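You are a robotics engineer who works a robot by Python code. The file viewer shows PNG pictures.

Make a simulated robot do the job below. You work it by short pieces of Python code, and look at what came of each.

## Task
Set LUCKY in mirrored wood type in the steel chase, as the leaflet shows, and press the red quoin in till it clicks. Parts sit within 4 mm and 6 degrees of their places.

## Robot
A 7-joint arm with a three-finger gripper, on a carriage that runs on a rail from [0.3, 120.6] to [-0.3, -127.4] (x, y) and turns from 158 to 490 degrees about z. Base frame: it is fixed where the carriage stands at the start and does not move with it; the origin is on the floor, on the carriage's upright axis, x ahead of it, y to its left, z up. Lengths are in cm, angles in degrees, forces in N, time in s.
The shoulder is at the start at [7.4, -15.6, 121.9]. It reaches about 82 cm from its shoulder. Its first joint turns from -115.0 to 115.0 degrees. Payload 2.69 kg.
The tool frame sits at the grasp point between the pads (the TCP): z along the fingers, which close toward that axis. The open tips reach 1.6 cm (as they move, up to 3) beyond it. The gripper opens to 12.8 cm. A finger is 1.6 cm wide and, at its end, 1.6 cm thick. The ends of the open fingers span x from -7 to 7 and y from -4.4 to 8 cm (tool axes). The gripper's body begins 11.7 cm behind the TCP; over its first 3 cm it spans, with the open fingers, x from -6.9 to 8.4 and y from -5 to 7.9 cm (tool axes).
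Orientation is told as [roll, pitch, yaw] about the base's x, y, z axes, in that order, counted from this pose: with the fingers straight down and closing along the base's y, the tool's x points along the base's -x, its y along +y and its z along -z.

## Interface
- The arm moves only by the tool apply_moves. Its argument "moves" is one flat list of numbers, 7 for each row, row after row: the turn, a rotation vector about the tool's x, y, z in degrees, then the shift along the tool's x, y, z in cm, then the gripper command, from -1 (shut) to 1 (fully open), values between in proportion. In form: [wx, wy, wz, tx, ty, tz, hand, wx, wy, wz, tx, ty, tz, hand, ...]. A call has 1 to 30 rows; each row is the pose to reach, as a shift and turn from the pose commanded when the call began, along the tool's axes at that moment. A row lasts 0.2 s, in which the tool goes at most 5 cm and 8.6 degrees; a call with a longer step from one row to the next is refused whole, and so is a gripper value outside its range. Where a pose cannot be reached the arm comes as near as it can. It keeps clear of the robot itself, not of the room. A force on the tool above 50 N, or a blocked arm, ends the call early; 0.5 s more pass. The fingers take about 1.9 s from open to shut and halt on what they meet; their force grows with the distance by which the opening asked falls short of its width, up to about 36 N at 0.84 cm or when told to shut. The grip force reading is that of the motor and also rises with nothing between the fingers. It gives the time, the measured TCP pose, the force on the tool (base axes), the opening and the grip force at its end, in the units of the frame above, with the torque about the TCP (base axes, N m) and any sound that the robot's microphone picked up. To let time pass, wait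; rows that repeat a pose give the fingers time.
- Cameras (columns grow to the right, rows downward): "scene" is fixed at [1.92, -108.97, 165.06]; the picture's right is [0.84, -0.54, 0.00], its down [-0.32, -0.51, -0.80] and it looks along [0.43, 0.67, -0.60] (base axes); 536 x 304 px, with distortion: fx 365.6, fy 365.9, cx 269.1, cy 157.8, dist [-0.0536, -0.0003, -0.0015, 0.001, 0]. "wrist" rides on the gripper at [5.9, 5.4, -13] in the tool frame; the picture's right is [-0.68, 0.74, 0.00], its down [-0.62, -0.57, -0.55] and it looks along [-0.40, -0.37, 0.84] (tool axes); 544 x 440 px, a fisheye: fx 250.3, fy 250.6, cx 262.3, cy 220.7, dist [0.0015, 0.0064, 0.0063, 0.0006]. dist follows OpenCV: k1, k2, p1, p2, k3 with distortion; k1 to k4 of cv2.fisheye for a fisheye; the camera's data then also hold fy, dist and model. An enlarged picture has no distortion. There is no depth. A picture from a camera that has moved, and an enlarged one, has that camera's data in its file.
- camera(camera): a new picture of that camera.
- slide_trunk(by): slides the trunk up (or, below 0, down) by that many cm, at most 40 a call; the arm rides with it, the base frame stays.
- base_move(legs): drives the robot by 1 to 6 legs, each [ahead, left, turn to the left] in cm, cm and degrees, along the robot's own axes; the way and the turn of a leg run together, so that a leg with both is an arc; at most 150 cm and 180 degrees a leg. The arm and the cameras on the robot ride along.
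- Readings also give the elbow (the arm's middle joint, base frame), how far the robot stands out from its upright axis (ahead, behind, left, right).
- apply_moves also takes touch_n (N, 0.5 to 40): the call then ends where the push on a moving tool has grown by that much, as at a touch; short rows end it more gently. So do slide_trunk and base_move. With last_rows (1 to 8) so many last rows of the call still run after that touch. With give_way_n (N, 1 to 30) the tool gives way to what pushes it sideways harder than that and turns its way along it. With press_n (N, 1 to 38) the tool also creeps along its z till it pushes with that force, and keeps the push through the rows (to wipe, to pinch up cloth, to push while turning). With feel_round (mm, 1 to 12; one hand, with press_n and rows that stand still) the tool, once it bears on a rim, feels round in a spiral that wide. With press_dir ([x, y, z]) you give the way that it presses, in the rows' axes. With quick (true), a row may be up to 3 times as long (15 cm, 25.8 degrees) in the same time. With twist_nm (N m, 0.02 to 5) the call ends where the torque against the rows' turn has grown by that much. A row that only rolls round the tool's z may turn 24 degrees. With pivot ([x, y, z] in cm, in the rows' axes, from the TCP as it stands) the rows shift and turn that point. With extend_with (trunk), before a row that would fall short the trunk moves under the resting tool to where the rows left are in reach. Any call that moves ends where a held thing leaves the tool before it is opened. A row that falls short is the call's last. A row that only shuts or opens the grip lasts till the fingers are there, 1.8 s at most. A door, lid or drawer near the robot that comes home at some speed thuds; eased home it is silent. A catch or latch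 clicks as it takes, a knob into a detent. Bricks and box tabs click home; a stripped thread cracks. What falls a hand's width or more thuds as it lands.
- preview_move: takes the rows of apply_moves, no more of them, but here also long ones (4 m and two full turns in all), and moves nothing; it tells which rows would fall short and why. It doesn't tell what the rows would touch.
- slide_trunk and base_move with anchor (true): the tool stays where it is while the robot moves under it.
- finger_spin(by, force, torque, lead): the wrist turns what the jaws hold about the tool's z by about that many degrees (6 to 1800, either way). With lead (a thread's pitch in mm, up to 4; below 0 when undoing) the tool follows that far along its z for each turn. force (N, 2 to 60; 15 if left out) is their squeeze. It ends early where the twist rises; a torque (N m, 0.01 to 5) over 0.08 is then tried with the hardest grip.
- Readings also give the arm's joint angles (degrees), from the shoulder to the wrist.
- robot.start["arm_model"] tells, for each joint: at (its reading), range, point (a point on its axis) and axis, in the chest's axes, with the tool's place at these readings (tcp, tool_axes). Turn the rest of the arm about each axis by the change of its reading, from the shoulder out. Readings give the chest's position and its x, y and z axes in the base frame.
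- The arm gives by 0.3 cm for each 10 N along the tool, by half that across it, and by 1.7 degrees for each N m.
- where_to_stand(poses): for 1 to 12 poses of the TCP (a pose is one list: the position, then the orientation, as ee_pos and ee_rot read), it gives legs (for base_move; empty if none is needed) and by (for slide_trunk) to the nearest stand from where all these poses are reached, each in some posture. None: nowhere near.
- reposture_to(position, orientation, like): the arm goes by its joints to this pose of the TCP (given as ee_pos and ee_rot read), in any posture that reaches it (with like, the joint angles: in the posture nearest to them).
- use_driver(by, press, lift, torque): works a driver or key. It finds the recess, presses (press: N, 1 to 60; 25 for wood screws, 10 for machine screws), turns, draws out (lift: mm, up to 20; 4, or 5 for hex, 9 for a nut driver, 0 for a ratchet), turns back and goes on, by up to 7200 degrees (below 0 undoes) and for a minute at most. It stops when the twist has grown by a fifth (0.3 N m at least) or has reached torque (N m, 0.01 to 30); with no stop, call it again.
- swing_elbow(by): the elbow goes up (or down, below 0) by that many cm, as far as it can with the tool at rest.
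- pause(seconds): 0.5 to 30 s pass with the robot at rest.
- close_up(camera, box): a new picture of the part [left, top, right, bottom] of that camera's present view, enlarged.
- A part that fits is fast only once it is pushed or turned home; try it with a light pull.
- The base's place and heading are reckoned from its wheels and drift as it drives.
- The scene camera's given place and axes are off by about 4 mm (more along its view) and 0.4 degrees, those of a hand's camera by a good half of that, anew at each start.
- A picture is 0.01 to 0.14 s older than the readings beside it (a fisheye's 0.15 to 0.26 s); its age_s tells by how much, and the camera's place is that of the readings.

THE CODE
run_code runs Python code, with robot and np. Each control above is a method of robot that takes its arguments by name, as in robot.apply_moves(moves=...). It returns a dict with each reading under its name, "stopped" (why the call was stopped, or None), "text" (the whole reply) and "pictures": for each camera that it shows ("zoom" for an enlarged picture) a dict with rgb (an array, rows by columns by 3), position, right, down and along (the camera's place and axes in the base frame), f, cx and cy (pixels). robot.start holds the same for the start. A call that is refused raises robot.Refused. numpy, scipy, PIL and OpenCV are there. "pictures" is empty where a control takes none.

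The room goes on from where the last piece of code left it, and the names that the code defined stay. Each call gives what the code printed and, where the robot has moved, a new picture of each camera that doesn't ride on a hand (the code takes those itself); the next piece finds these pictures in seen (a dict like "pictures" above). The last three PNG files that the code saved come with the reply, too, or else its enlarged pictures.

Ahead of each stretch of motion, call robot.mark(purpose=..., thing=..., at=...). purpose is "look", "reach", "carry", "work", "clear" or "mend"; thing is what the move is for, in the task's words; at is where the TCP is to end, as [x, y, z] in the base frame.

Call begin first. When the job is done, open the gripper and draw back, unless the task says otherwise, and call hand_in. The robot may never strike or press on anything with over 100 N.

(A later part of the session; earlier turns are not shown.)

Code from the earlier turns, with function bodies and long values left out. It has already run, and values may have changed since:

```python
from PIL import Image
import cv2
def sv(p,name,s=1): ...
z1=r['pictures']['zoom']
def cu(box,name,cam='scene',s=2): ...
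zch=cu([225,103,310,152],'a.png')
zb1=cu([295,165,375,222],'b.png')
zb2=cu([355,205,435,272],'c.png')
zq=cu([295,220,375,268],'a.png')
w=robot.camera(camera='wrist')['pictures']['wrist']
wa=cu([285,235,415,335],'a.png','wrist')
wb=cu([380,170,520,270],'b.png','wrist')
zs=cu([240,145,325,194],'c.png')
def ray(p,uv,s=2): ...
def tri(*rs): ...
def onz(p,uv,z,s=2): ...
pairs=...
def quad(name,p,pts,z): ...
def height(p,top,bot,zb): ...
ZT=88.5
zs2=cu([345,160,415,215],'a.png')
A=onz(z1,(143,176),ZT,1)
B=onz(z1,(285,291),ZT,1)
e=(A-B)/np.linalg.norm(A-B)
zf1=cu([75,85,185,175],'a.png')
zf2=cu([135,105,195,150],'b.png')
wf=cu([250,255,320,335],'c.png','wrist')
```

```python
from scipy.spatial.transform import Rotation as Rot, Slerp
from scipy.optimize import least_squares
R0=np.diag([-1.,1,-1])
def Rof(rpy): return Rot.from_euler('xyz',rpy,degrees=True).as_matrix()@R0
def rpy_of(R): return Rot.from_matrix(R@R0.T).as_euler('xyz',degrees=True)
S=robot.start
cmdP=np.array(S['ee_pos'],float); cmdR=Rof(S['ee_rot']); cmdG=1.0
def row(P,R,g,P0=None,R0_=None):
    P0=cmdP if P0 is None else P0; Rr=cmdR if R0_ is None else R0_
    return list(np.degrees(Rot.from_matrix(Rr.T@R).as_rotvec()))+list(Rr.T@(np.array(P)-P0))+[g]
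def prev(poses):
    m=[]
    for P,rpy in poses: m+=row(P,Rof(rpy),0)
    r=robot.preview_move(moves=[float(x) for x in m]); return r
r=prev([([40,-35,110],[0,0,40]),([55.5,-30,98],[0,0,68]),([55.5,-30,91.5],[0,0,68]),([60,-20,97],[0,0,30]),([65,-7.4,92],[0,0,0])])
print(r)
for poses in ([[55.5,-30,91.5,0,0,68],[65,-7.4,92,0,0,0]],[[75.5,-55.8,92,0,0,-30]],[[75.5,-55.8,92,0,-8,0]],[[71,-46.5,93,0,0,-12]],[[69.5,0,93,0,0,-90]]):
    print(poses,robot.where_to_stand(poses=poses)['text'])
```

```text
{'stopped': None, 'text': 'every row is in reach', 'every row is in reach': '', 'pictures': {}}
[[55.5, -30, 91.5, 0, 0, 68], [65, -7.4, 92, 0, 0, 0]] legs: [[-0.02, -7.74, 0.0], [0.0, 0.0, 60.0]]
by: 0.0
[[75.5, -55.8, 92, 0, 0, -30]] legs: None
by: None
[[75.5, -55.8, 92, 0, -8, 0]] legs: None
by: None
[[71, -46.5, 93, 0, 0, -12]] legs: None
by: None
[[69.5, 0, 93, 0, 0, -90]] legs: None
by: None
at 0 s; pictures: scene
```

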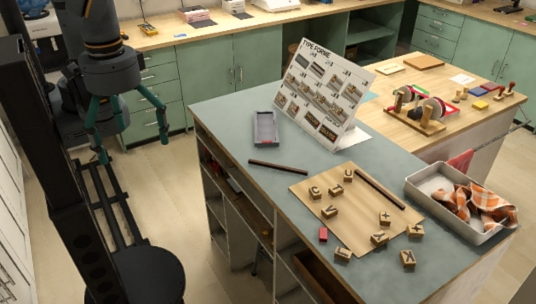

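```python
for x in (68,70,72,73,74,76):
    for z in (92,96):
        r=prev([([45,-25,110],[0,0,-10]),([60,0,100],[0,0,-30]),([x,0,z],[0,0,-30])]); print(x,z,r['text'])
for lean in (5,10,15):
    r=prev([([45,-25,110],[0,0,-10]),([60,0,100],[0,0,0]),([76,0,93],[0,-lean,0])]); print(lean,Rof([0,-lean,0])[:,2],r['text'])
AM=S['arm_model']
def fk(q,chest=np.array([0,-.14,123.94])):
    T=np.eye(4); pts=[]
    for i in range(7):
        a=np.array(AM['axis'][i]);a=a/np.linalg.norm(a);p=np.array(AM['point'][i])
        pts.append(T[:3,:3]@p+T[:3,3]+chest)
        M=np.eye(4);M[:3,:3]=Rot.from_rotvec(a*np.radians(q[i]-AM['at'][i])).as_matrix();M[:3,3]=p-M[:3,:3]@p
        T=T@M
    return T[:3,:3]@np.array(AM['tcp'])+T[:3,3]+chest,T[:3,:3]@np.array(AM['tool_axes']).T,np.array(pts)
for q4 in (2,10,20,30):
    p=fk([0,0,80,q4,0,90,0])[2]; print(q4,np.linalg.norm(p[5]-p[2]),p[5])
```

```text
68 92 every row is in reach
68 96 every row is in reach
70 92 every row is in reach
70 96 every row is in reach
72 92 every row is in reach
72 96 every row is in reach
73 92 every row is in reach
73 96 every row is in reach
74 92 every row is in reach
74 96 every row is in reach
76 92 would fall short: row 3 (row 3: the arm is stretched; short by 2.3 cm and 0.0 degrees; no clear posture reaches the last pose from here; it does with the tool turned by [4.0, -14.0, 0.0] degrees about the base axes; with extend_with the robot looks for a place from which the rows are in reach)
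76 96 would fall short: row 3 (row 3: the arm is stretched; short by 2.0 cm and 0.0 degrees; no clear posture reaches the last pose from here; it does with the tool turned by [4.0, -14.0, 0.0] degrees about the base axes; with extend_with the robot looks for a place from which the rows are in reach)
5 [ 0.09  0.   -1.  ] every row is in reach
10 [ 0.17  0.   -0.98] every row is in reach
15 [ 0.26  0.   -0.97] every row is in reach
2 52.14422482914582 [ 73.19  -0.14 132.19]
10 52.44540447109137 [ 73.91  -0.14 128.98]
20 52.46629829641798 [ 74.16  -0.14 124.88]
30 52.0920942171379 [ 73.7   -0.14 120.8 ]
at 0 s; pictures: scene
```

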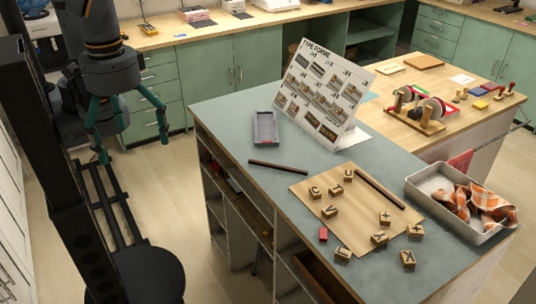

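```python
from scipy.interpolate import PchipInterpolator
ST=dict(S); LOG=[]
def upd(r,show=True):
    global ST
    ST=r; LOG.append({k:v for k,v in r.items() if k!='pictures'})
    if show: print(r['text'].replace('\n',' | '))
    return r
def cur(): return np.array(ST['ee_pos'],float),Rof(ST['ee_rot'])
def G(o): return float(np.clip(o/12.8*2-1,-1,1))
curG=1.0
def plan(wps,v=4.5,w=8.0,nmin=2):
    P0,Rr=cur()
    Ps=[P0]+[np.array(x[0],float) for x in wps]; Rs=[Rr]+[x[1] for x in wps]
    gs=[curG]
    for x in wps: gs.append(gs[-1] if len(x)<3 or x[2] is None else G(x[2]))
    t=[0]
    for i in range(1,len(Ps)):
        t.append(t[-1]+max(np.linalg.norm(Ps[i]-Ps[i-1])/v,np.degrees(Rot.from_matrix(Rs[i-1].T@Rs[i]).magnitude())/w,1e-3))
    t=np.array(t); fp=PchipInterpolator(t,np.array(Ps)); fr=Slerp(t,Rot.from_matrix(np.array(Rs)))
    n=max(nmin,int(np.ceil(t[-1])))
    while True:
        sp=np.minimum(np.minimum((np.arange(n)+1)/2.2,(n-np.arange(n))/2.6),1); s=np.minimum(np.cumsum(sp)/sp.sum()*t[-1],t[-1])
        PP=fp(s);RR=fr(s).as_matrix()
        dP=np.linalg.norm(np.diff(np.vstack([P0,PP]),axis=0),axis=1)
        Ra=[Rr]+list(RR); dR=[np.degrees(Rot.from_matrix(Ra[i].T@Ra[i+1]).magnitude()) for i in range(n)]
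        if dP.max()<=min(v*1.08,4.95) and max(dR)<=w*1.05: break
        n+=1
    return [row(PP[i],RR[i],float(np.interp(s[i],t,gs)),P0,Rr) for i in range(n)]
def send(rows,show=True,**kw):
    global curG
    r=robot.apply_moves(moves=[float(x) for q in rows for x in q],**kw); curG=rows[-1][6]; return upd(r,show)
def go(wps,v=4.5,w=8.0,nmin=2,show=True,**kw):
    rows=plan(wps,v,w,nmin); return send(rows,show,**kw)
def Y(yaw): return Rof([0,0,yaw])
def u2(a): return np.array([np.cos(np.radians(a)),np.sin(np.radians(a)),0])
def proj(p,X):
    X=np.atleast_2d(X)-p['position']; x=X@p['right'];y=X@p['down'];z=X@p['along']
    if p.get('model')=='fisheye':
        rr=np.hypot(x,y)+1e-9; th=np.arctan2(rr,z);k=p['dist']; td=th*(1+k[0]*th**2+k[1]*th**4+k[2]*th**6+k[3]*th**8)
        return np.c_[p['f']*td*x/rr+p['cx'],p['fy']*td*y/rr+p['cy']]
    a=x/z;b=y/z
    if 'dist' in p:
        k=p['dist'];r2=a*a+b*b;s=1+k[0]*r2+k[1]*r2*r2;a=a*s;b=b*s
    return np.c_[p['f']*a+p['cx'],p.get('fy',p['f'])*b+p['cy']]
def wide(name=None):
    global W
    r=robot.camera(camera='wrist'); W=r['pictures']['wrist']
    if name: sv(W,name,2)
    return W
def zoom(X,name=None,cam='wrist',m=8,s=2):
    p=W if cam=='wrist' else S['pictures']['scene']
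    uv=proj(p,X); lo=uv.min(0)-m; hi=uv.max(0)+m; H,Wd=p['rgb'].shape[:2]
    box=[int(max(0,lo[0])),int(max(0,lo[1])),int(min(Wd,hi[0])),int(min(H,hi[1]))]
    z=robot.close_up(camera=cam,box=box)['pictures']['zoom']; z=dict(z); z['st']=len(LOG)-1; z['cam']=cam
    if name: sv(z,name,s)
    return z
robot.mark(purpose='reach',thing='first furniture strip',at=[54.6,-30.3,91.6])
go([([35,-37,113],Y(38),8),([54.0,-30.6,101],Y(68.4),5.0)])
wide('a.png')
zg1=zoom(np.array([cur()[0]+d for d in ([-6,0,12],[6,0,12],[0,0,-5])]),'b.png','scene')
```

```text
time_s: 3.1 | ee_pos: [54.33, -30.81, 101.16] | ee_rot: [0.2, 0.1, 68.1] | ft_force: [1.4, 0.3, -0.1] | moment: [-0.04, 0.04, 0.01] | opening: 4.95 | gripper_force: 0.0 | joint angles: [44.6, -16.8, 44.0, 88.0, -15.2, 56.2, -110.7] | elbow: [37.13, -21.47, 141.94] | joints allow a turn about the tool's z of: [300.0, -60.0] | trunk travel left (down, up): [-85.6, 13.4] | robot x, y, heading: [-0.07, -0.1, -0.1] | stands out: [60.9, 21.8, 141.6, 148.5] | chest position: [-0.0, -0.14, 123.94] | chest axes: [[1.0, 0.0, 0.0001], [0.0, 1.0, 0.0], [-0.0001, 0.0, 1.0]]
at 3 s; pictures: scene, a.png, b.png
```

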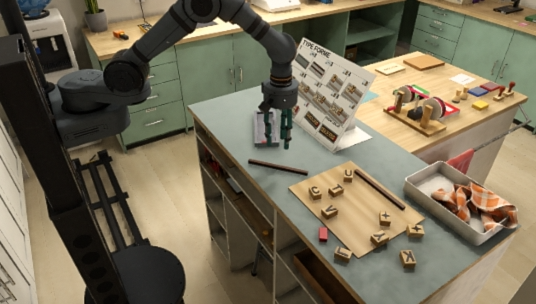

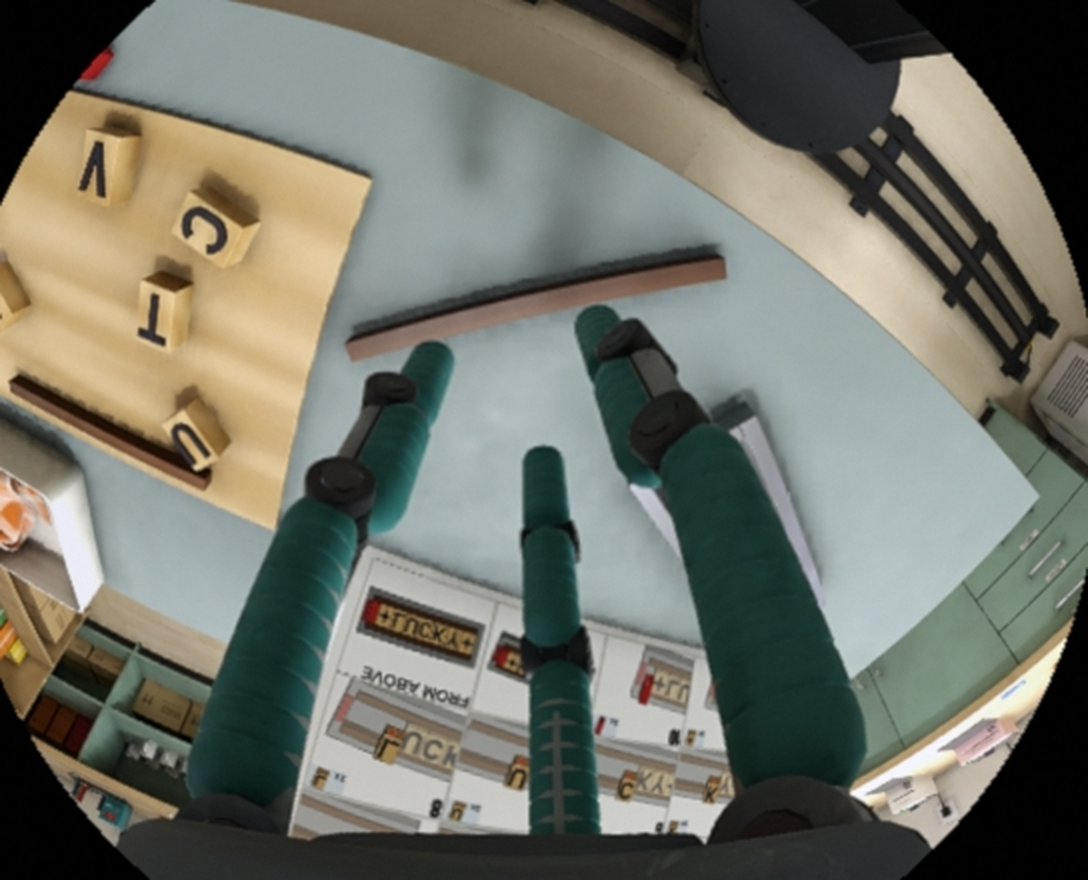

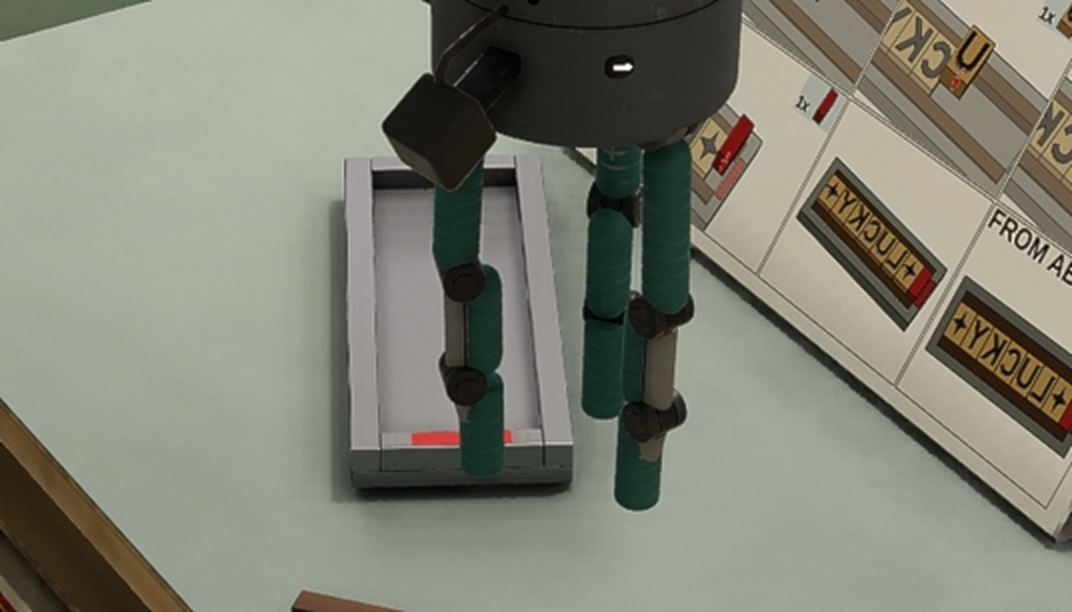

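```python
def wz(box,name=None,s=2):
    z=dict(robot.close_up(camera='wrist',box=box)['pictures']['zoom']); z['st']=len(LOG)-1; z['cam']='wrist'
    if name: sv(z,name,s)
    return z
v1={}
v1['sL']=wz([160,110,270,210],'a.png')
v1['sR']=wz([265,95,375,195],'b.png')
v1['blk']=wz([35,50,195,200],'c.png')
v1['U']=wz([50,180,150,270])
v1['f']=wz([190,140,330,270])
v1['leaf']=wz([170,275,250,350])
print({k:v for k,v in W.items() if k!='rgb'})
P,R=cur(); print(R.T@(W['position']-P),(R.T@np.c_[W['right'],W['down'],W['along']]).T.round(4).tolist())
P,R=np.array(S['ee_pos']),Rof(S['ee_rot']); print(R.T@(w['position']-P),(R.T@np.c_[w['right'],w['down'],w['along']]).T.round(4).tolist())
rr=robot.camera(camera='wrist'); print(rr['text'])
print(fk(ST['joint angles'])[0],rpy_of(fk(ST['joint angles'])[1]))
```

```text
{'position': array([ 47.06, -34.23, 114.08]), 'right': array([-0.43,  0.9 ,  0.  ]), 'down': array([0.76, 0.36, 0.55]), 'along': array([ 0.49,  0.24, -0.84]), 'f': 250.3, 'cx': 262.3, 'cy': 220.7, 'fy': 250.6, 'dist': array([0.  , 0.01, 0.01, 0.  ]), 'model': 'fisheye', 'age_s': 0.164}
[  5.91   5.51 -12.89] [[-0.6767, 0.7363, 0.0011], [-0.616, -0.5652, -0.5488], [-0.4033, -0.3721, 0.836]]
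[  5.92   5.38 -12.88] [[-0.6777, 0.7353, -0.0008], [-0.6148, -0.5673, -0.548], [-0.4034, -0.3708, 0.8364]]
taken
[ 54.36 -30.86 101.18] [ 0.16  0.17 68.11]
at 3 s; pictures: a.png, b.png, c.png
```

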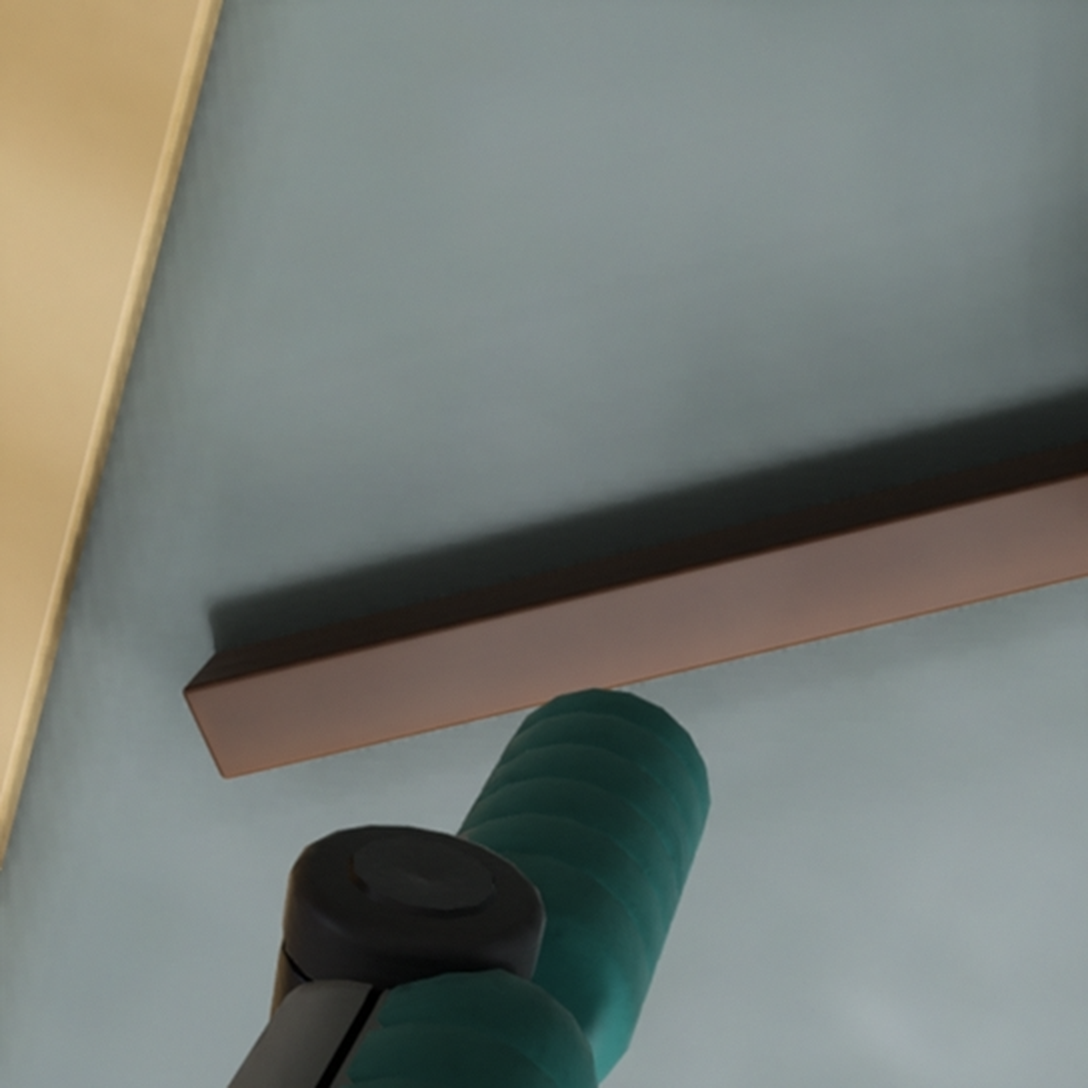

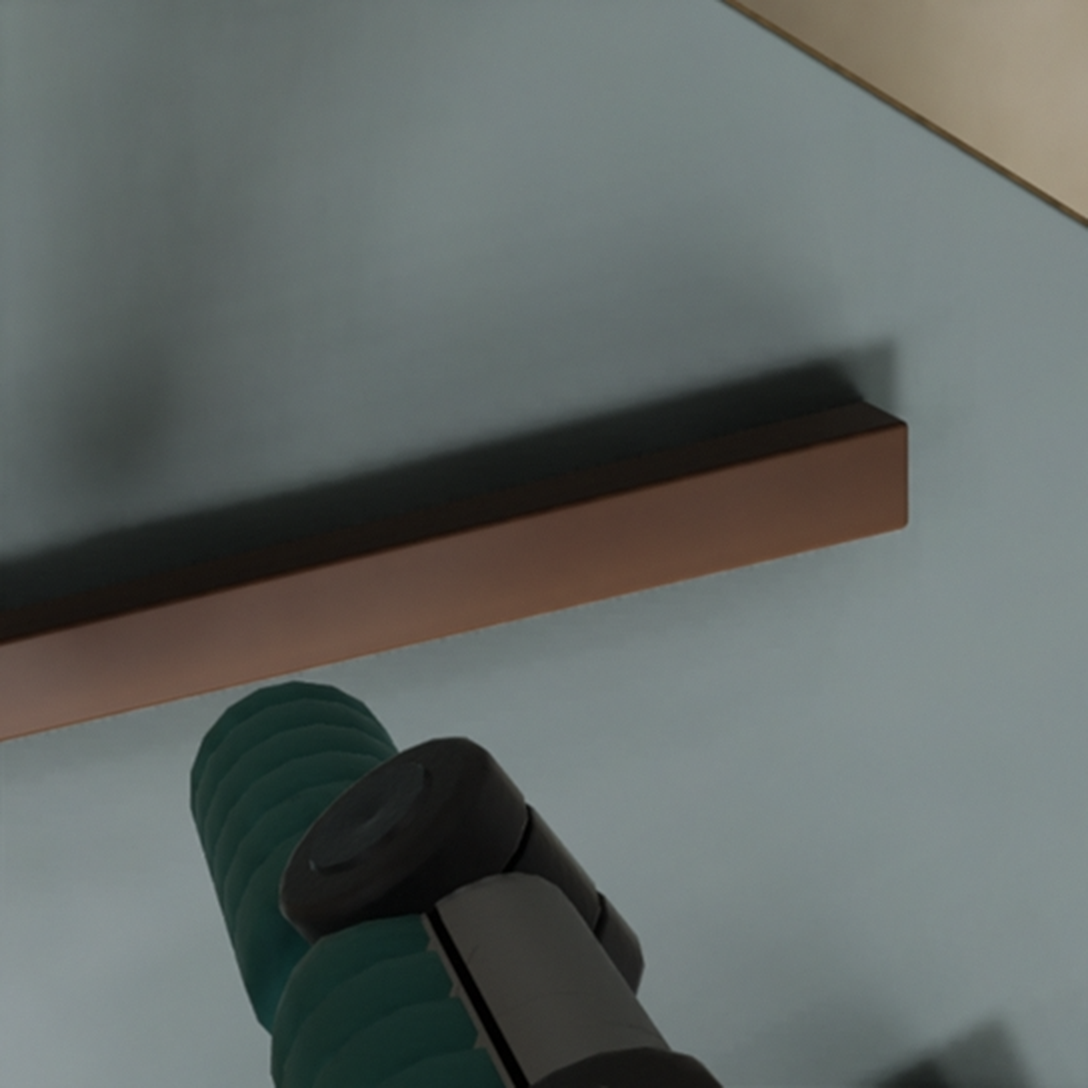

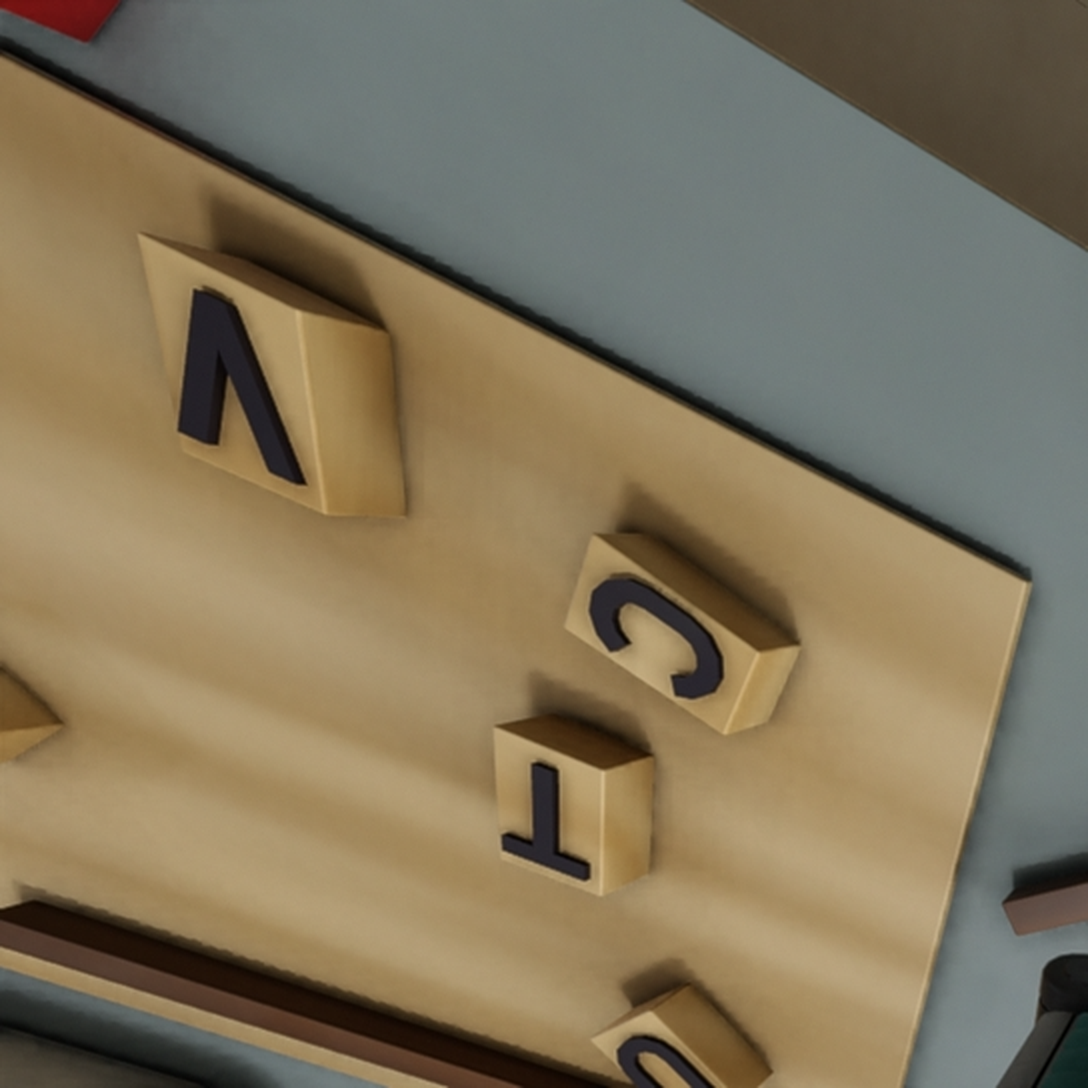

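```python
sv(v1['f'],'a.png',2);sv(v1['leaf'],'b.png',2);sv(v1['U'],'c.png',2)
```

```text
at 3 s; pictures: a.png, b.png, c.png
```

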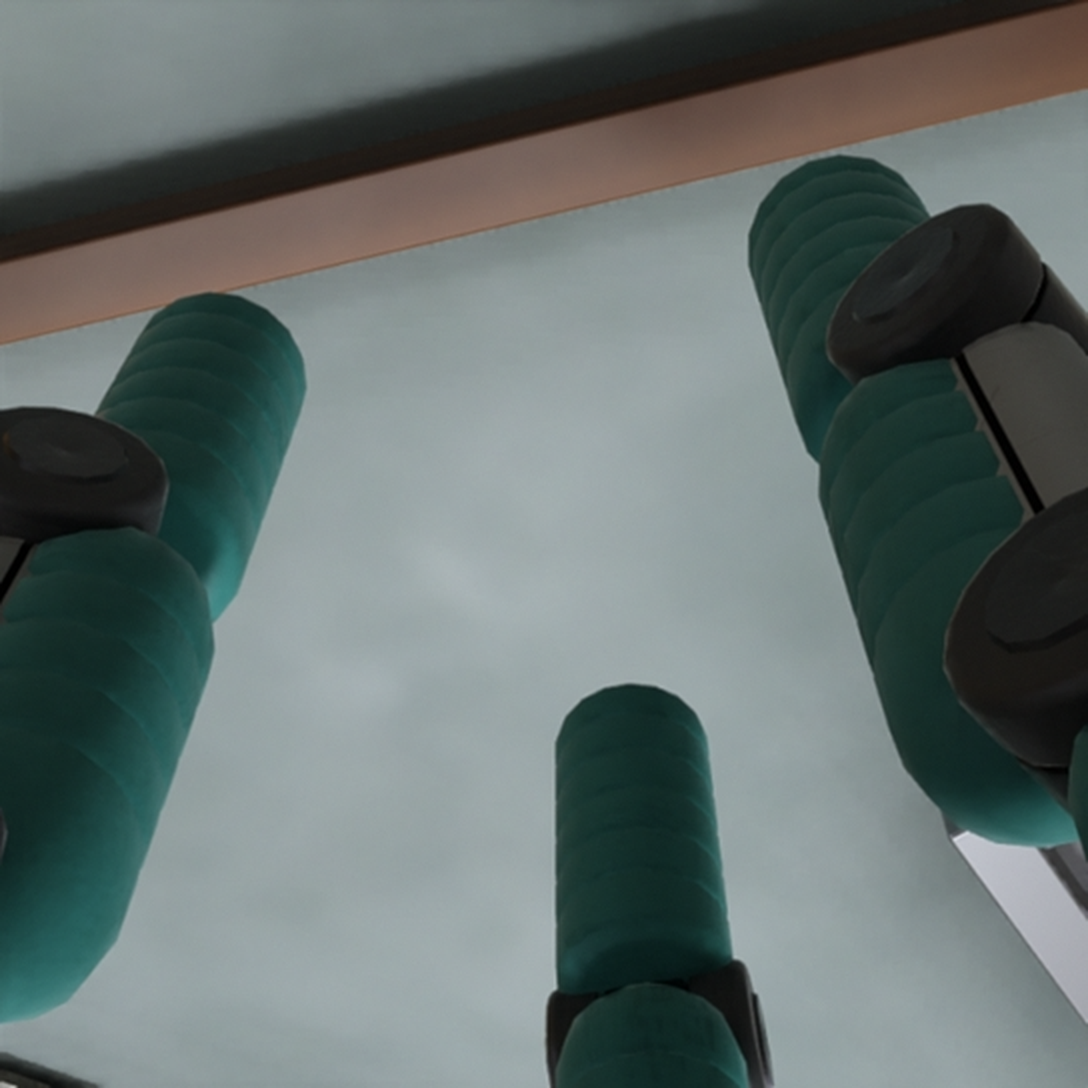

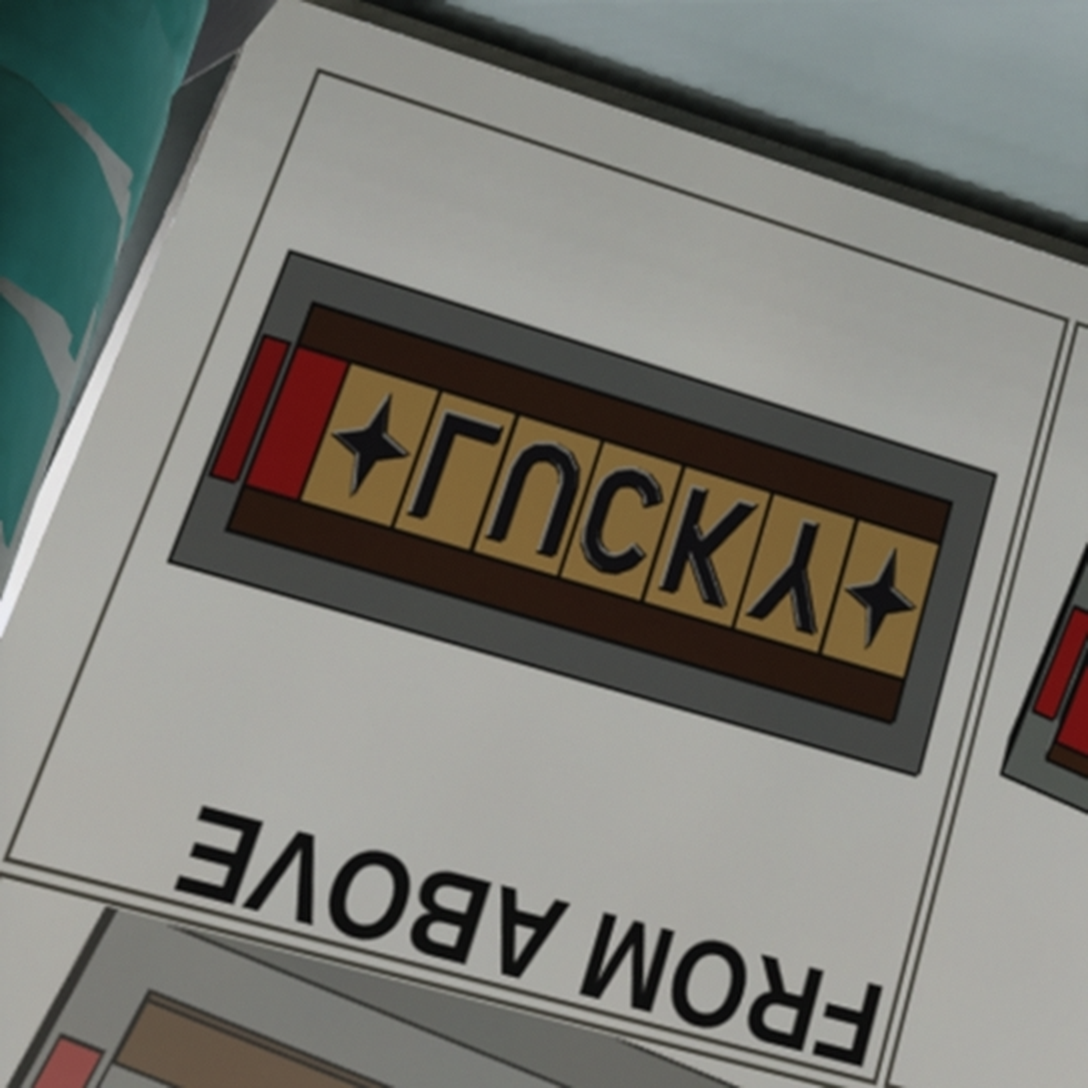

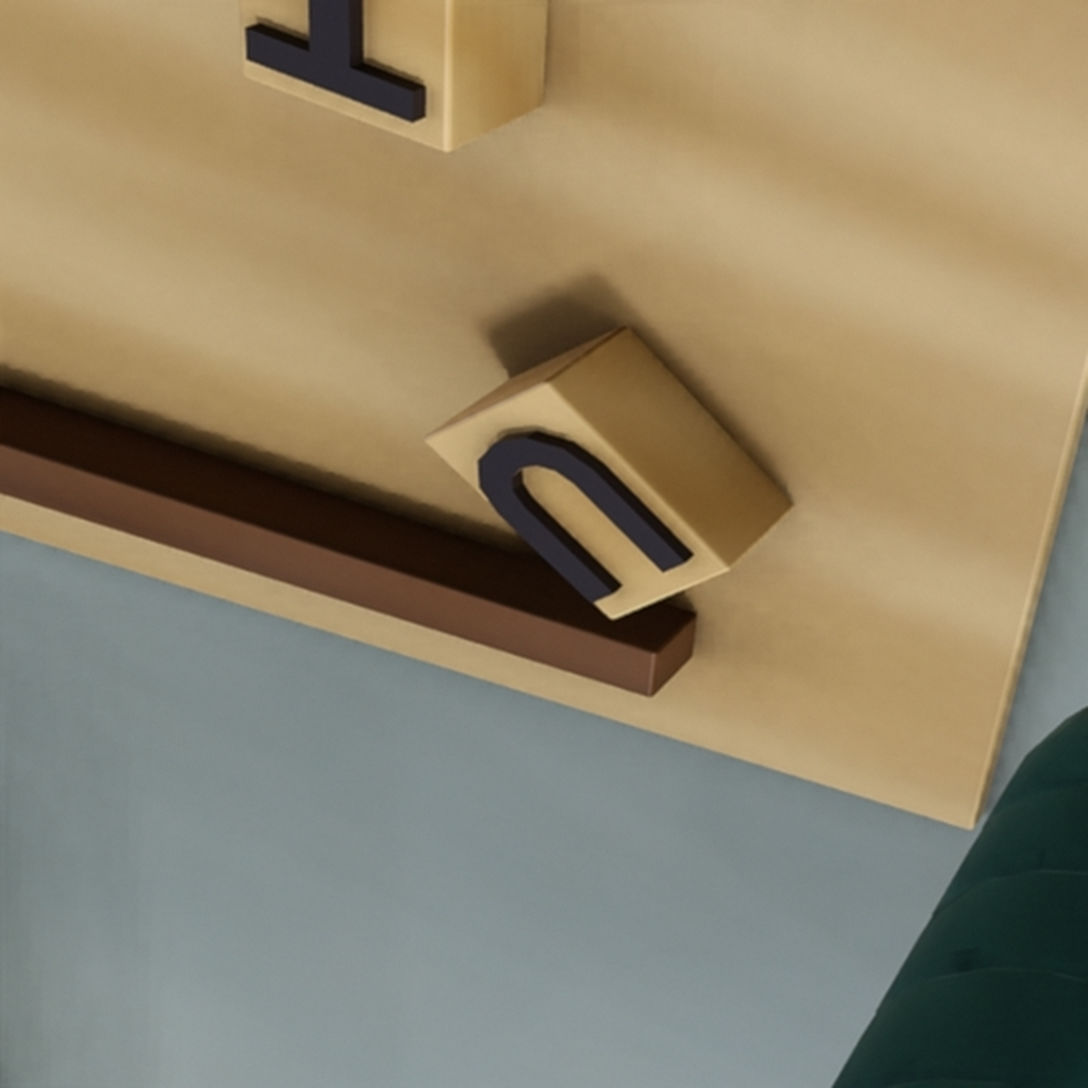

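```python
from scipy.ndimage import map_coordinates, gaussian_filter
CT=np.array([5.91,5.43,-12.92]); CR=Rot.from_matrix(np.array([[-0.6772,0.7358,0.0],[-0.6154,-0.5663,-0.5484],[-0.4034,-0.3714,0.8362]]).T).as_matrix()
def camR(p): return Rot.from_matrix(np.c_[p['right'],p['down'],p['along']]).as_matrix()
def dirs(p,uv):
    uv=np.atleast_2d(uv).astype(float)
    a=(uv[:,0]-p['cx'])/p['f'];b=(uv[:,1]-p['cy'])/p.get('fy',p['f'])
    if p.get('model')=='fisheye':
        td=np.hypot(a,b)+1e-12;th=td.copy();k=p['dist']
        for _ in range(20): th=td/(1+k[0]*th**2+k[1]*th**4+k[2]*th**6+k[3]*th**8)
        return np.c_[np.sin(th)*a/td,np.sin(th)*b/td,np.cos(th)]
    d=np.c_[a,b,np.ones(len(a))]; return d/np.linalg.norm(d,axis=1)[:,None]
def withpose(p,o,R):
    q=dict(p);q['position']=o;q['right']=R[:,0];q['down']=R[:,1];q['along']=R[:,2];return q
FA=[90,-30,210]
def fsdf(o,D,c,zt,rho,e,tilt=0):
    t0=np.linalg.norm(np.r_[c[:2],zt]-o); ts=t0+np.linspace(-3.6,1.5,205)
    X=o+D[:,None,:]*ts[None,:,None]
    un=c[:2]/np.linalg.norm(c[:2])
    cc=c[:2]+un*(tilt*(X[...,2:3]-zt))
    a=np.linalg.norm(X[...,:2]-cc,axis=-1)-(rho-e); b=X[...,2]-(zt-e)
    s=np.hypot(np.maximum(a,0),np.maximum(b,0))+np.minimum(np.maximum(a,b),0)-e
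    i=s.argmin(1); n=np.arange(len(D)); return s[n,i],X[n,i,2]
def tealedge(p,up=4):
    im=p['rgb'].astype(float); im=cv2.resize(im,None,fx=up,fy=up,interpolation=cv2.INTER_CUBIC)
    im=gaussian_filter(im,(2,2,0))
    m=((im[...,0]<0.68*im[...,1])&(im[...,2]>0.6*im[...,1])&(im[...,1]>20)).astype(np.uint8)
    cs,_=cv2.findContours(m,cv2.RETR_LIST,cv2.CHAIN_APPROX_NONE)
    pts=np.vstack([c[::6,0] for c in cs if len(c)>100]).astype(float)
    ms=gaussian_filter(m.astype(float),5); gy,gx=np.gradient(ms)
    n=-np.c_[map_coordinates(gx,pts.T[::-1],order=1),map_coordinates(gy,pts.T[::-1],order=1)]; n/=np.linalg.norm(n,axis=1)[:,None]+1e-9
    ts=np.arange(-10,10.1,.5); Q=pts[:,None]+n[:,None]*ts[None,:,None]
    v=map_coordinates(im[...,0],[Q[...,1],Q[...,0]],order=1,mode='nearest'); g=np.gradient(v,axis=1); i=g.argmax(1)
    ok=(v[:,-1]-v[:,0]>40)&(v[:,-1]>70)&(i>2)&(i<len(ts)-3)
    return ((pts+n*ts[i][:,None])[ok]+.5)/up-.5
def wcam(x): return CT+x[:3],CR@Rot.from_rotvec(np.radians(x[3:6])).as_matrix()
FD=[(w,0),(wf,0),(v1['f'],1),(v1['sL'],1),(v1['sR'],1)]
FE=[tealedge(p) for p,_ in FD]
x=np.r_[np.zeros(6),0.8,0.15, 7.2,1.6,0, 3.275,3.0,0]
def sel(x,th):
    o,R=wcam(x);out=[]
    for j,((p,k),E) in enumerate(zip(FD,FE)):
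        D=dirs(p,E)@R.T; r,zt,tl=x[8+3*k:11+3*k]
        for a in FA:
            s,z=fsdf(o,D,r*u2(a),zt,x[6],x[7],tl); ok=(abs(s)<th)&(z>zt-2.3)
            if ok.sum()>5: out.append((j,k,a,E[ok]))
    return out
def res(x,SL):
    o,R=wcam(x);rs=[]
    for j,k,a,E in SL:
        p=FD[j][0]; r,zt,tl=x[8+3*k:11+3*k]
        rs.append(fsdf(o,dirs(p,E)@R.T,r*u2(a),zt,x[6],x[7],tl)[0]/0.04)
    rs+= [x[:3]/.25,x[3:6]/.25,[(x[8]-7.2)/.03,(x[9]-1.6)/.04,x[10]/.01,x[13]/.02,(x[11]-3.275)/.1]]
    return np.concatenate(rs)
for th in (.4,.2,.08):
    SL=sel(x,th); f=least_squares(res,x,args=(SL,),loss='soft_l1',diff_step=1e-3,x_scale=.1); x=f.x; print(x.round(3).tolist(),np.std(f.fun)*.04,len(f.fun))
xf=x.copy()
im=np.array(Image.fromarray(v1['f']['rgb']).resize((1088,1088)))
for j,k,a,E in SL:
    if j==2:
        for q in E: cv2.circle(im,(int(q[0]*2+1),int(q[1]*2+1)),1,(255,0,0),-1)
o,R=wcam(x)
for a in FA:
    C=np.array([x[11]*u2(a)+x[6]*u2(t)+[0,0,x[12]] for t in range(0,360,10)])
    for q in proj(withpose(v1['f'],o,R),C): cv2.circle(im,(int(q[0]*2+1),int(q[1]*2+1)),2,(255,255,0),-1)
Image.fromarray(im).save('a.png')
```

```text
[-0.234, -0.182, 0.125, 0.54, -0.03, -0.057, 0.785, 0.314, 7.202, 1.597, -0.002, 3.273, 2.971, -0.019] 0.015019692559481592 706
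[-0.234, -0.185, 0.125, 0.543, -0.022, -0.052, 0.785, 0.315, 7.201, 1.597, -0.003, 3.272, 2.97, -0.019] 0.015236333528422635 723
[-0.229, -0.18, 0.124, 0.531, -0.024, -0.036, 0.787, 0.316, 7.204, 1.597, -0.003, 3.274, 2.973, -0.02] 0.00865848442600037 716
at 3 s; pictures: a.png
```

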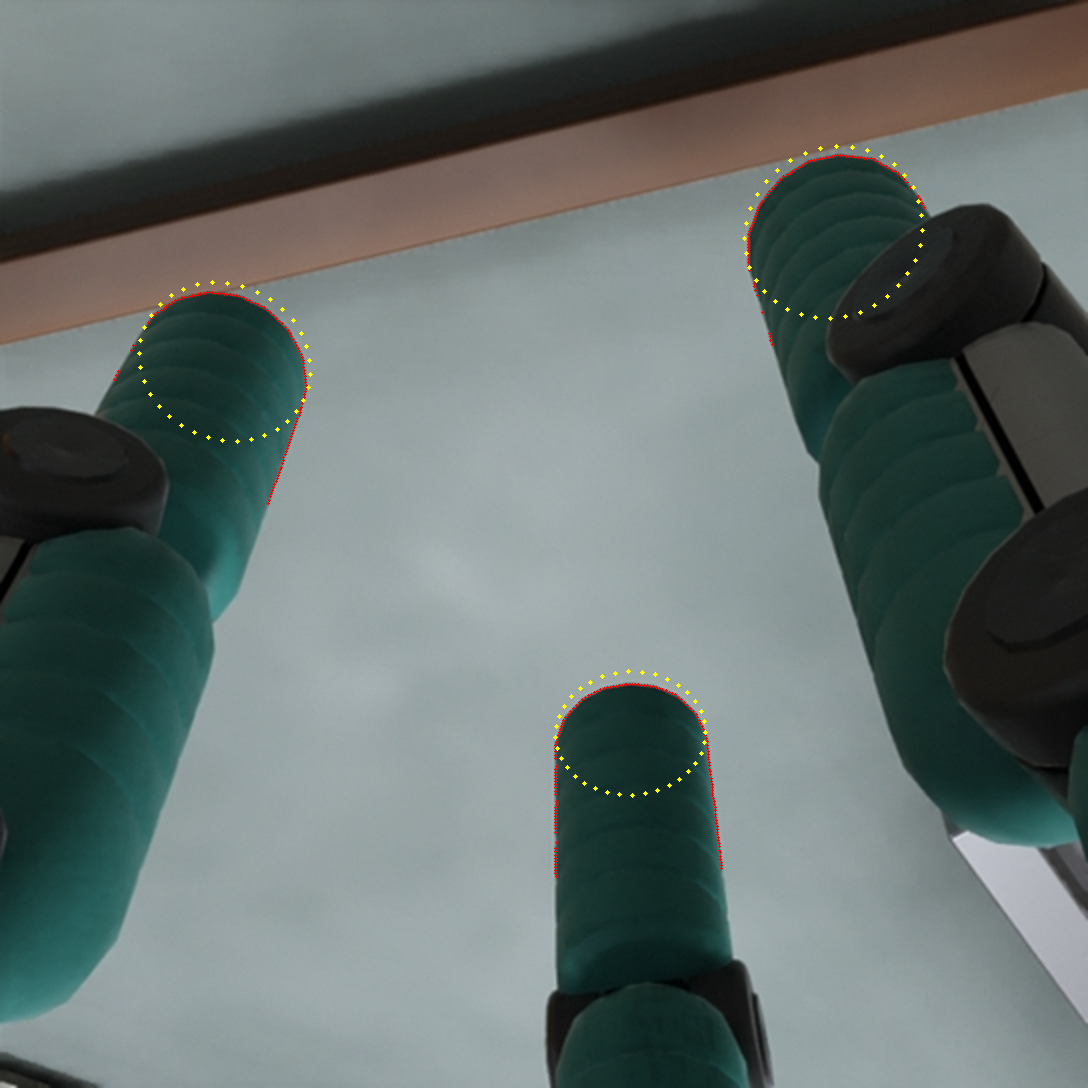

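```python
for p in (w,wa,wb,wf): p['st']=-1;p['cam']='wrist'
for p in (zch,zb1,zb2,zq,zs,zs2,zf1,zf2,z1): p['cam']='scene'
def toolpose_from_pic(p):
    Rt=camR(p)@CR.T; return np.array(p['position'])-Rt@CT,Rt
def corr(p,xw,xs=None,dx=np.zeros(6)):
    if p['cam']=='scene':
        return withpose(p,p['position']+xs[:3],camR(p)@Rot.from_rotvec(np.radians(xs[3:])).as_matrix())
    Pt,Rt=toolpose_from_pic(p); Pt=Pt+dx[:3]; Rt=Rot.from_rotvec(np.radians(dx[3:])).as_matrix()@Rt
    o,R=wcam(xw); return withpose(p,Pt+Rt@o,Rt@R)
# boxes: cx,cy,angle(of length axis),L,W ; corner = (sign along L, sign along W, top)
B0={'s1':[55.9,-29.7,-51.6,20.8,1.15],'s2':[76,-55.8,89,20.8,1.15],'C':[57.9,-47.2,75.6,4,2.5],'U':[71.8,-46.6,48,4,2.6],'T':[63.9,-49.9,-1,4,2.7],'V':[56.3,-55.8,0,4,2.7],'S1':[67.8,-66.3,46,4,2.8],
'Y':[61.1,-70.7,176,4,2.8],'K':[62.5,-79.1,57,4,2.9],'L':[49.7,-69.1,-59.5,4,2.35],'Q':[49.7,-61.1,52,3.9,2.1],'co':[65.3,-7.4,60,23.3,8.8],'ci':[65.3,-7.4,60,21.1,6.5],'bd':[65,-55,90,34,24]}
OBS=[]
def ob(n,p,*cs):
    for c in cs: OBS.append((n,p,c[:3],(np.array(c[3:],float)+.5)/2-.5))
ob('s1',zs,(-1,-1,1,103,192),(1,-1,1,846,350),(1,1,1,856,324),(-1,1,1,117,169),(1,-1,0,842,386),(-1,-1,0,104,228))
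ob('s1',wa,(1,-1,1,804,322),(1,1,1,832,325))
ob('s1',v1['sL'],(1,-1,1,182,691),(1,1,1,223,779),(1,-1,0,215,650))
ob('s1',v1['sR'],(-1,-1,1,908,422),(-1,1,1,908,527),(-1,-1,0,864,400))
ob('s2',zs2,(-1,1,1,793,533),(-1,-1,1,822,516),(1,-1,1,277,95),(1,1,1,247,108),(-1,1,0,785,566))
ob('s2',v1['U'],(1,-1,1,651,697),(1,1,1,653,653),(1,1,0,696,613))
ob('s2',wa,(-1,1,1,377,783),(-1,-1,1,388,795),(1,-1,1,798,603))
ob('C',zb1,(-1,1,1,309,324),(-1,-1,1,393,306),(1,-1,1,334,217),(1,1,1,254,236),(-1,1,0,305,377))
ob('C',wa,(1,1,1,595,373),(-1,1,1,491,408),(-1,-1,1,510,448),(1,-1,1,611,413))
ob('C',v1['blk'],(-1,1,1,594,534),(-1,-1,1,564,627),(1,-1,1,724,734),(1,1,1,761,651),(1,1,0,800,644))
ob('U',zb1,(-1,1,1,632,127),(-1,-1,1,724,135),(1,-1,1,720,51),(1,1,1,633,43))
ob('U',wa,(-1,1,1,695,555),(1,1,1,791,554))
ob('U',v1['U'],(-1,1,1,547,381),(-1,-1,1,425,440),(1,-1,1,612,620),(1,1,1,728,569),(1,1,0,794,503),(-1,1,0,625,325))
ob('T',zb1,(-1,1,1,467,244),(-1,-1,1,526,298),(1,-1,1,634,250),(1,1,1,572,196))
ob('T',v1['blk'],(-1,1,1,604,769),(-1,-1,1,494,726),(1,-1,1,501,858),(1,1,1,602,895),(-1,1,0,653,754))
ob('T',wa,(-1,-1,1,518,510),(-1,1,1,574,480),(1,1,1,624,528))
ob('V',zb1,(-1,1,1,387,472),(-1,-1,1,456,534),(1,-1,1,571,477),(1,1,1,502,416))
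ob('V',v1['blk'],(-1,1,1,299,310),(-1,-1,1,138,233),(1,-1,1,183,449),(1,1,1,326,515),(1,1,0,406,517),(-1,1,0,388,331))
ob('V',wa,(-1,-1,1,288,486),(-1,1,1,346,453),(1,1,1,398,503))
ob('S1',zb2,(-1,1,1,401,138),(-1,-1,1,494,150),(1,-1,1,486,59),(1,1,1,395,49))
ob('S1',wa,(-1,1,1,251,709),(1,1,1,341,709),(-1,-1,1,245,745),(1,-1,1,332,746))
ob('Y',zb2,(-1,1,1,480,288),(-1,-1,1,415,224),(1,-1,1,315,273),(1,1,1,380,336))
ob('K',zb2,(-1,1,1,624,528),(-1,-1,1,729,527),(1,-1,1,683,410),(1,1,1,583,411))
ob('L',zq,(-1,1,1,564,331),(-1,-1,1,525,413),(1,-1,1,716,486),(1,1,1,751,401),(1,-1,0,703,547))
ob('Q',zq,(-1,1,1,336,229),(-1,-1,1,439,234),(1,-1,1,433,96),(1,1,1,335,91),(-1,-1,0,433,283))
ob('Q',wf,(-1,1,1,685,327),(-1,-1,1,687,397),(1,-1,1,866,386),(1,1,1,868,317),(1,1,0,857,267),(-1,1,0,676,280))
ob('co',zch,(-1,1,1,374,499),(-1,-1,1,681,491),(1,-1,1,636,90),(1,1,1,365,95),(-1,1,0,377,551),(-1,-1,0,678,544))
ob('ci',zch,(-1,1,1,412,476),(-1,-1,1,638,470),(1,-1,1,600,107),(1,1,1,403,110),(1,1,0,405,138),(1,-1,0,600,134))
ob('co',wb,(1,1,1,948,348))
ob('bd',zb1,(1,1,1,32,239));ob('bd',zb2,(-1,-1,1,806,123));ob('bd',zq,(-1,1,1,828,483),(-1,1,0,826,497));ob('bd',zs2,(1,-1,1,204,6))
ob('bd',wa,(1,1,1,643,203),(-1,-1,1,312,834),(1,-1,1,931,548));ob('bd',v1['blk'],(1,1,1,1029,582));ob('bd',v1['U'],(1,-1,1,974,829))
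NB=list(B0)
def corner(b,c,zb,h): return np.array([b[0],b[1],zb+h*c[2]])+u2(b[2])*b[3]/2*c[0]+u2(b[2]+90)*b[4]/2*c[1]
def zz(n,g):
    zt,hb,hs,hk,hq,hc,hf=g
    if n=='bd': return zt,hb
    if n=='s1': return zt,hs
    if n=='s2': return zt+hb,hs
    if n=='Q': return zt,hq
    if n=='co': return zt,hc
    if n=='ci': return zt+hf,hc-hf
    return (zt if n in 'KL' else zt+hb),hk
def resBA(y):
    xw=y[:14];xs=y[14:20];dx={-1:y[20:26],0:y[26:32]};g=y[32:39];Bs=dict(zip(NB,y[39:].reshape(-1,5)))
    rs=[];cc={}
    for n,p,c,uv in OBS:
        if id(p) not in cc: cc[id(p)]=corr(p,xw,xs,dx.get(p.get('st'),np.zeros(6)))
        rs.append((proj(cc[id(p)],corner(Bs[n],c,*zz(n,g)))[0]-uv)/0.6)
    rs+=[Jf@(xw-xf)*0.7,xs[:3]/.5,xs[3:]/.4]+[np.r_[d[:3]/.05,d[3:]/.08] for d in dx.values()]
    return np.concatenate(rs)
Jf=np.linalg.qr(f.jac)[1]
y0=np.r_[xf,np.zeros(18),88.5,.45,1.2,2,1.55,1.85,.8,np.concatenate([B0[n] for n in NB])]
fb=least_squares(resBA,y0,loss='soft_l1',x_scale=.1); y=fb.x
print('wrist',y[:14]);print('scene',y[14:20]);print('dx',y[20:32]);print('heights',y[32:39].round(3).tolist())
BB=dict(zip(NB,y[39:].reshape(-1,5)))
for n in NB: print(n,BB[n])
e=np.linalg.norm(fb.fun[:2*len(OBS)].reshape(-1,2),axis=1)*.6; print(np.sqrt(np.mean(e**2)),[(OBS[i][0],OBS[i][2],round(e[i],1)) for i in np.argsort(-e)[:8]])
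print('sd',np.sqrt(np.diag(np.linalg.inv(fb.jac.T@fb.jac)))[:44])
```

```text
wrist [-0.19 -0.19  0.18  0.4   0.09  0.01  0.79  0.28  7.2   1.59 -0.    3.27  2.97 -0.02]
scene [-0.86 -0.87 -0.24 -0.3  -0.49 -0.34]
dx [ 0.01 -0.    0.   -0.13 -0.04 -0.07 -0.01  0.01 -0.    0.02  0.19  0.03]
heights [88.195, 0.536, 1.248, 2.01, 1.47, 1.859, 0.828]
s1 [ 53.87 -30.49 -50.92  20.63   1.15]
s2 [ 74.08 -56.56  89.9   20.64   1.12]
C [ 56.06 -47.95  75.96   3.91   2.52]
U [ 69.92 -47.19  49.05   3.92   2.63]
T [ 62.13 -50.56   0.11   3.92   2.61]
V [ 54.66 -56.5    0.05   3.91   2.72]
S1 [ 66.15 -66.8   47.17   3.95   2.76]
Y [ 59.57 -71.28 176.56   3.85   2.75]
K [ 61.08 -79.67  58.14   3.97   2.86]
L [ 48.2  -69.77 -59.     3.93   2.32]
Q [ 48.27 -61.68  52.57   3.94   2.15]
co [63.15 -7.94 60.41 23.08  8.78]
ci [63.14 -7.9  60.37 20.93  6.43]
bd [ 64.07 -56.53  89.89  31.85  25.77]
0.6641562871952081 [('s1', (1, -1, 0), np.float64(1.5)), ('Q', (-1, -1, 1), np.float64(1.5)), ('bd', (1, -1, 1), np.float64(1.4)), ('s1', (-1, -1, 0), np.float64(1.4)), ('bd', (1, 1, 1), np.float64(1.3)), ('V', (-1, 1, 1), np.float64(1.2)), ('S1', (-1, 1, 1), np.float64(1.1)), ('Q', (1, 1, 1), np.float64(1.1))]
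sd [0.05 0.06 0.13 0.13 0.11 0.06 0.01 0.13 0.04 0.06 0.01 0.02 0.08 0.01 0.2  0.19 0.25 0.08 0.11 0.07 0.05 0.05 0.05 0.15 0.08 0.07 0.05 0.05 0.05
 0.08 0.16 0.08 0.16 0.03 0.02 0.02 0.03 0.04 0.07 0.08 0.06 0.1  0.05 0.01]
at 3 s; pictures: none, as the robot has not moved
```

```python
XW=y[:6].copy(); XS=y[14:20].copy()
b=BB['s1']; tgt=np.array([b[0],b[1],91.9])-0.46*u2(b[2]+90)
robot.mark(purpose='reach',thing='first furniture strip',at=[float(v) for v in tgt])
go([(tgt,Y(b[2]+120),3.6)],v=3)
wide()
v2={}
v2['sL']=wz([95,210,215,320],'a.png'); v2['sR']=wz([320,170,440,280],'b.png'); v2['f']=wz([200,150,320,270],'c.png')
v2['blk']=wz([0,110,150,280])
print(toolpose_from_pic(W)[0],rpy_of(toolpose_from_pic(W)[1]),fk(ST['joint angles'])[0],rpy_of(fk(ST['joint angles'])[1]))
```

```text
time_s: 4.7 | ee_pos: [53.35, -30.74, 91.59] | ee_rot: [-0.3, 0.1, 69.1] | ft_force: [-0.2, 0.0, 0.5] | moment: [0.01, 0.02, -0.01] | opening: 3.71 | gripper_force: 0.1 | joint angles: [45.6, -17.5, 55.1, 92.4, -9.5, 37.4, -107.1] | elbow: [39.41, -23.46, 137.54] | joints allow a turn about the tool's z of: [300.0, -60.0] | trunk travel left (down, up): [-85.6, 13.4] | robot x, y, heading: [-0.07, -0.1, -0.1] | stands out: [59.7, 21.9, 141.6, 148.5] | chest position: [0.01, -0.14, 123.94] | chest axes: [[1.0, 0.0, 0.0], [0.0, 1.0, 0.0], [0.0, 0.0, 1.0]]
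[ 53.38 -30.87  91.76] [-0.41  0.03 69.32] [ 53.32 -30.72  91.73] [-0.27 -0.03 69.3 ]
at 5 s; pictures: scene, a.png, b.png, c.png
```

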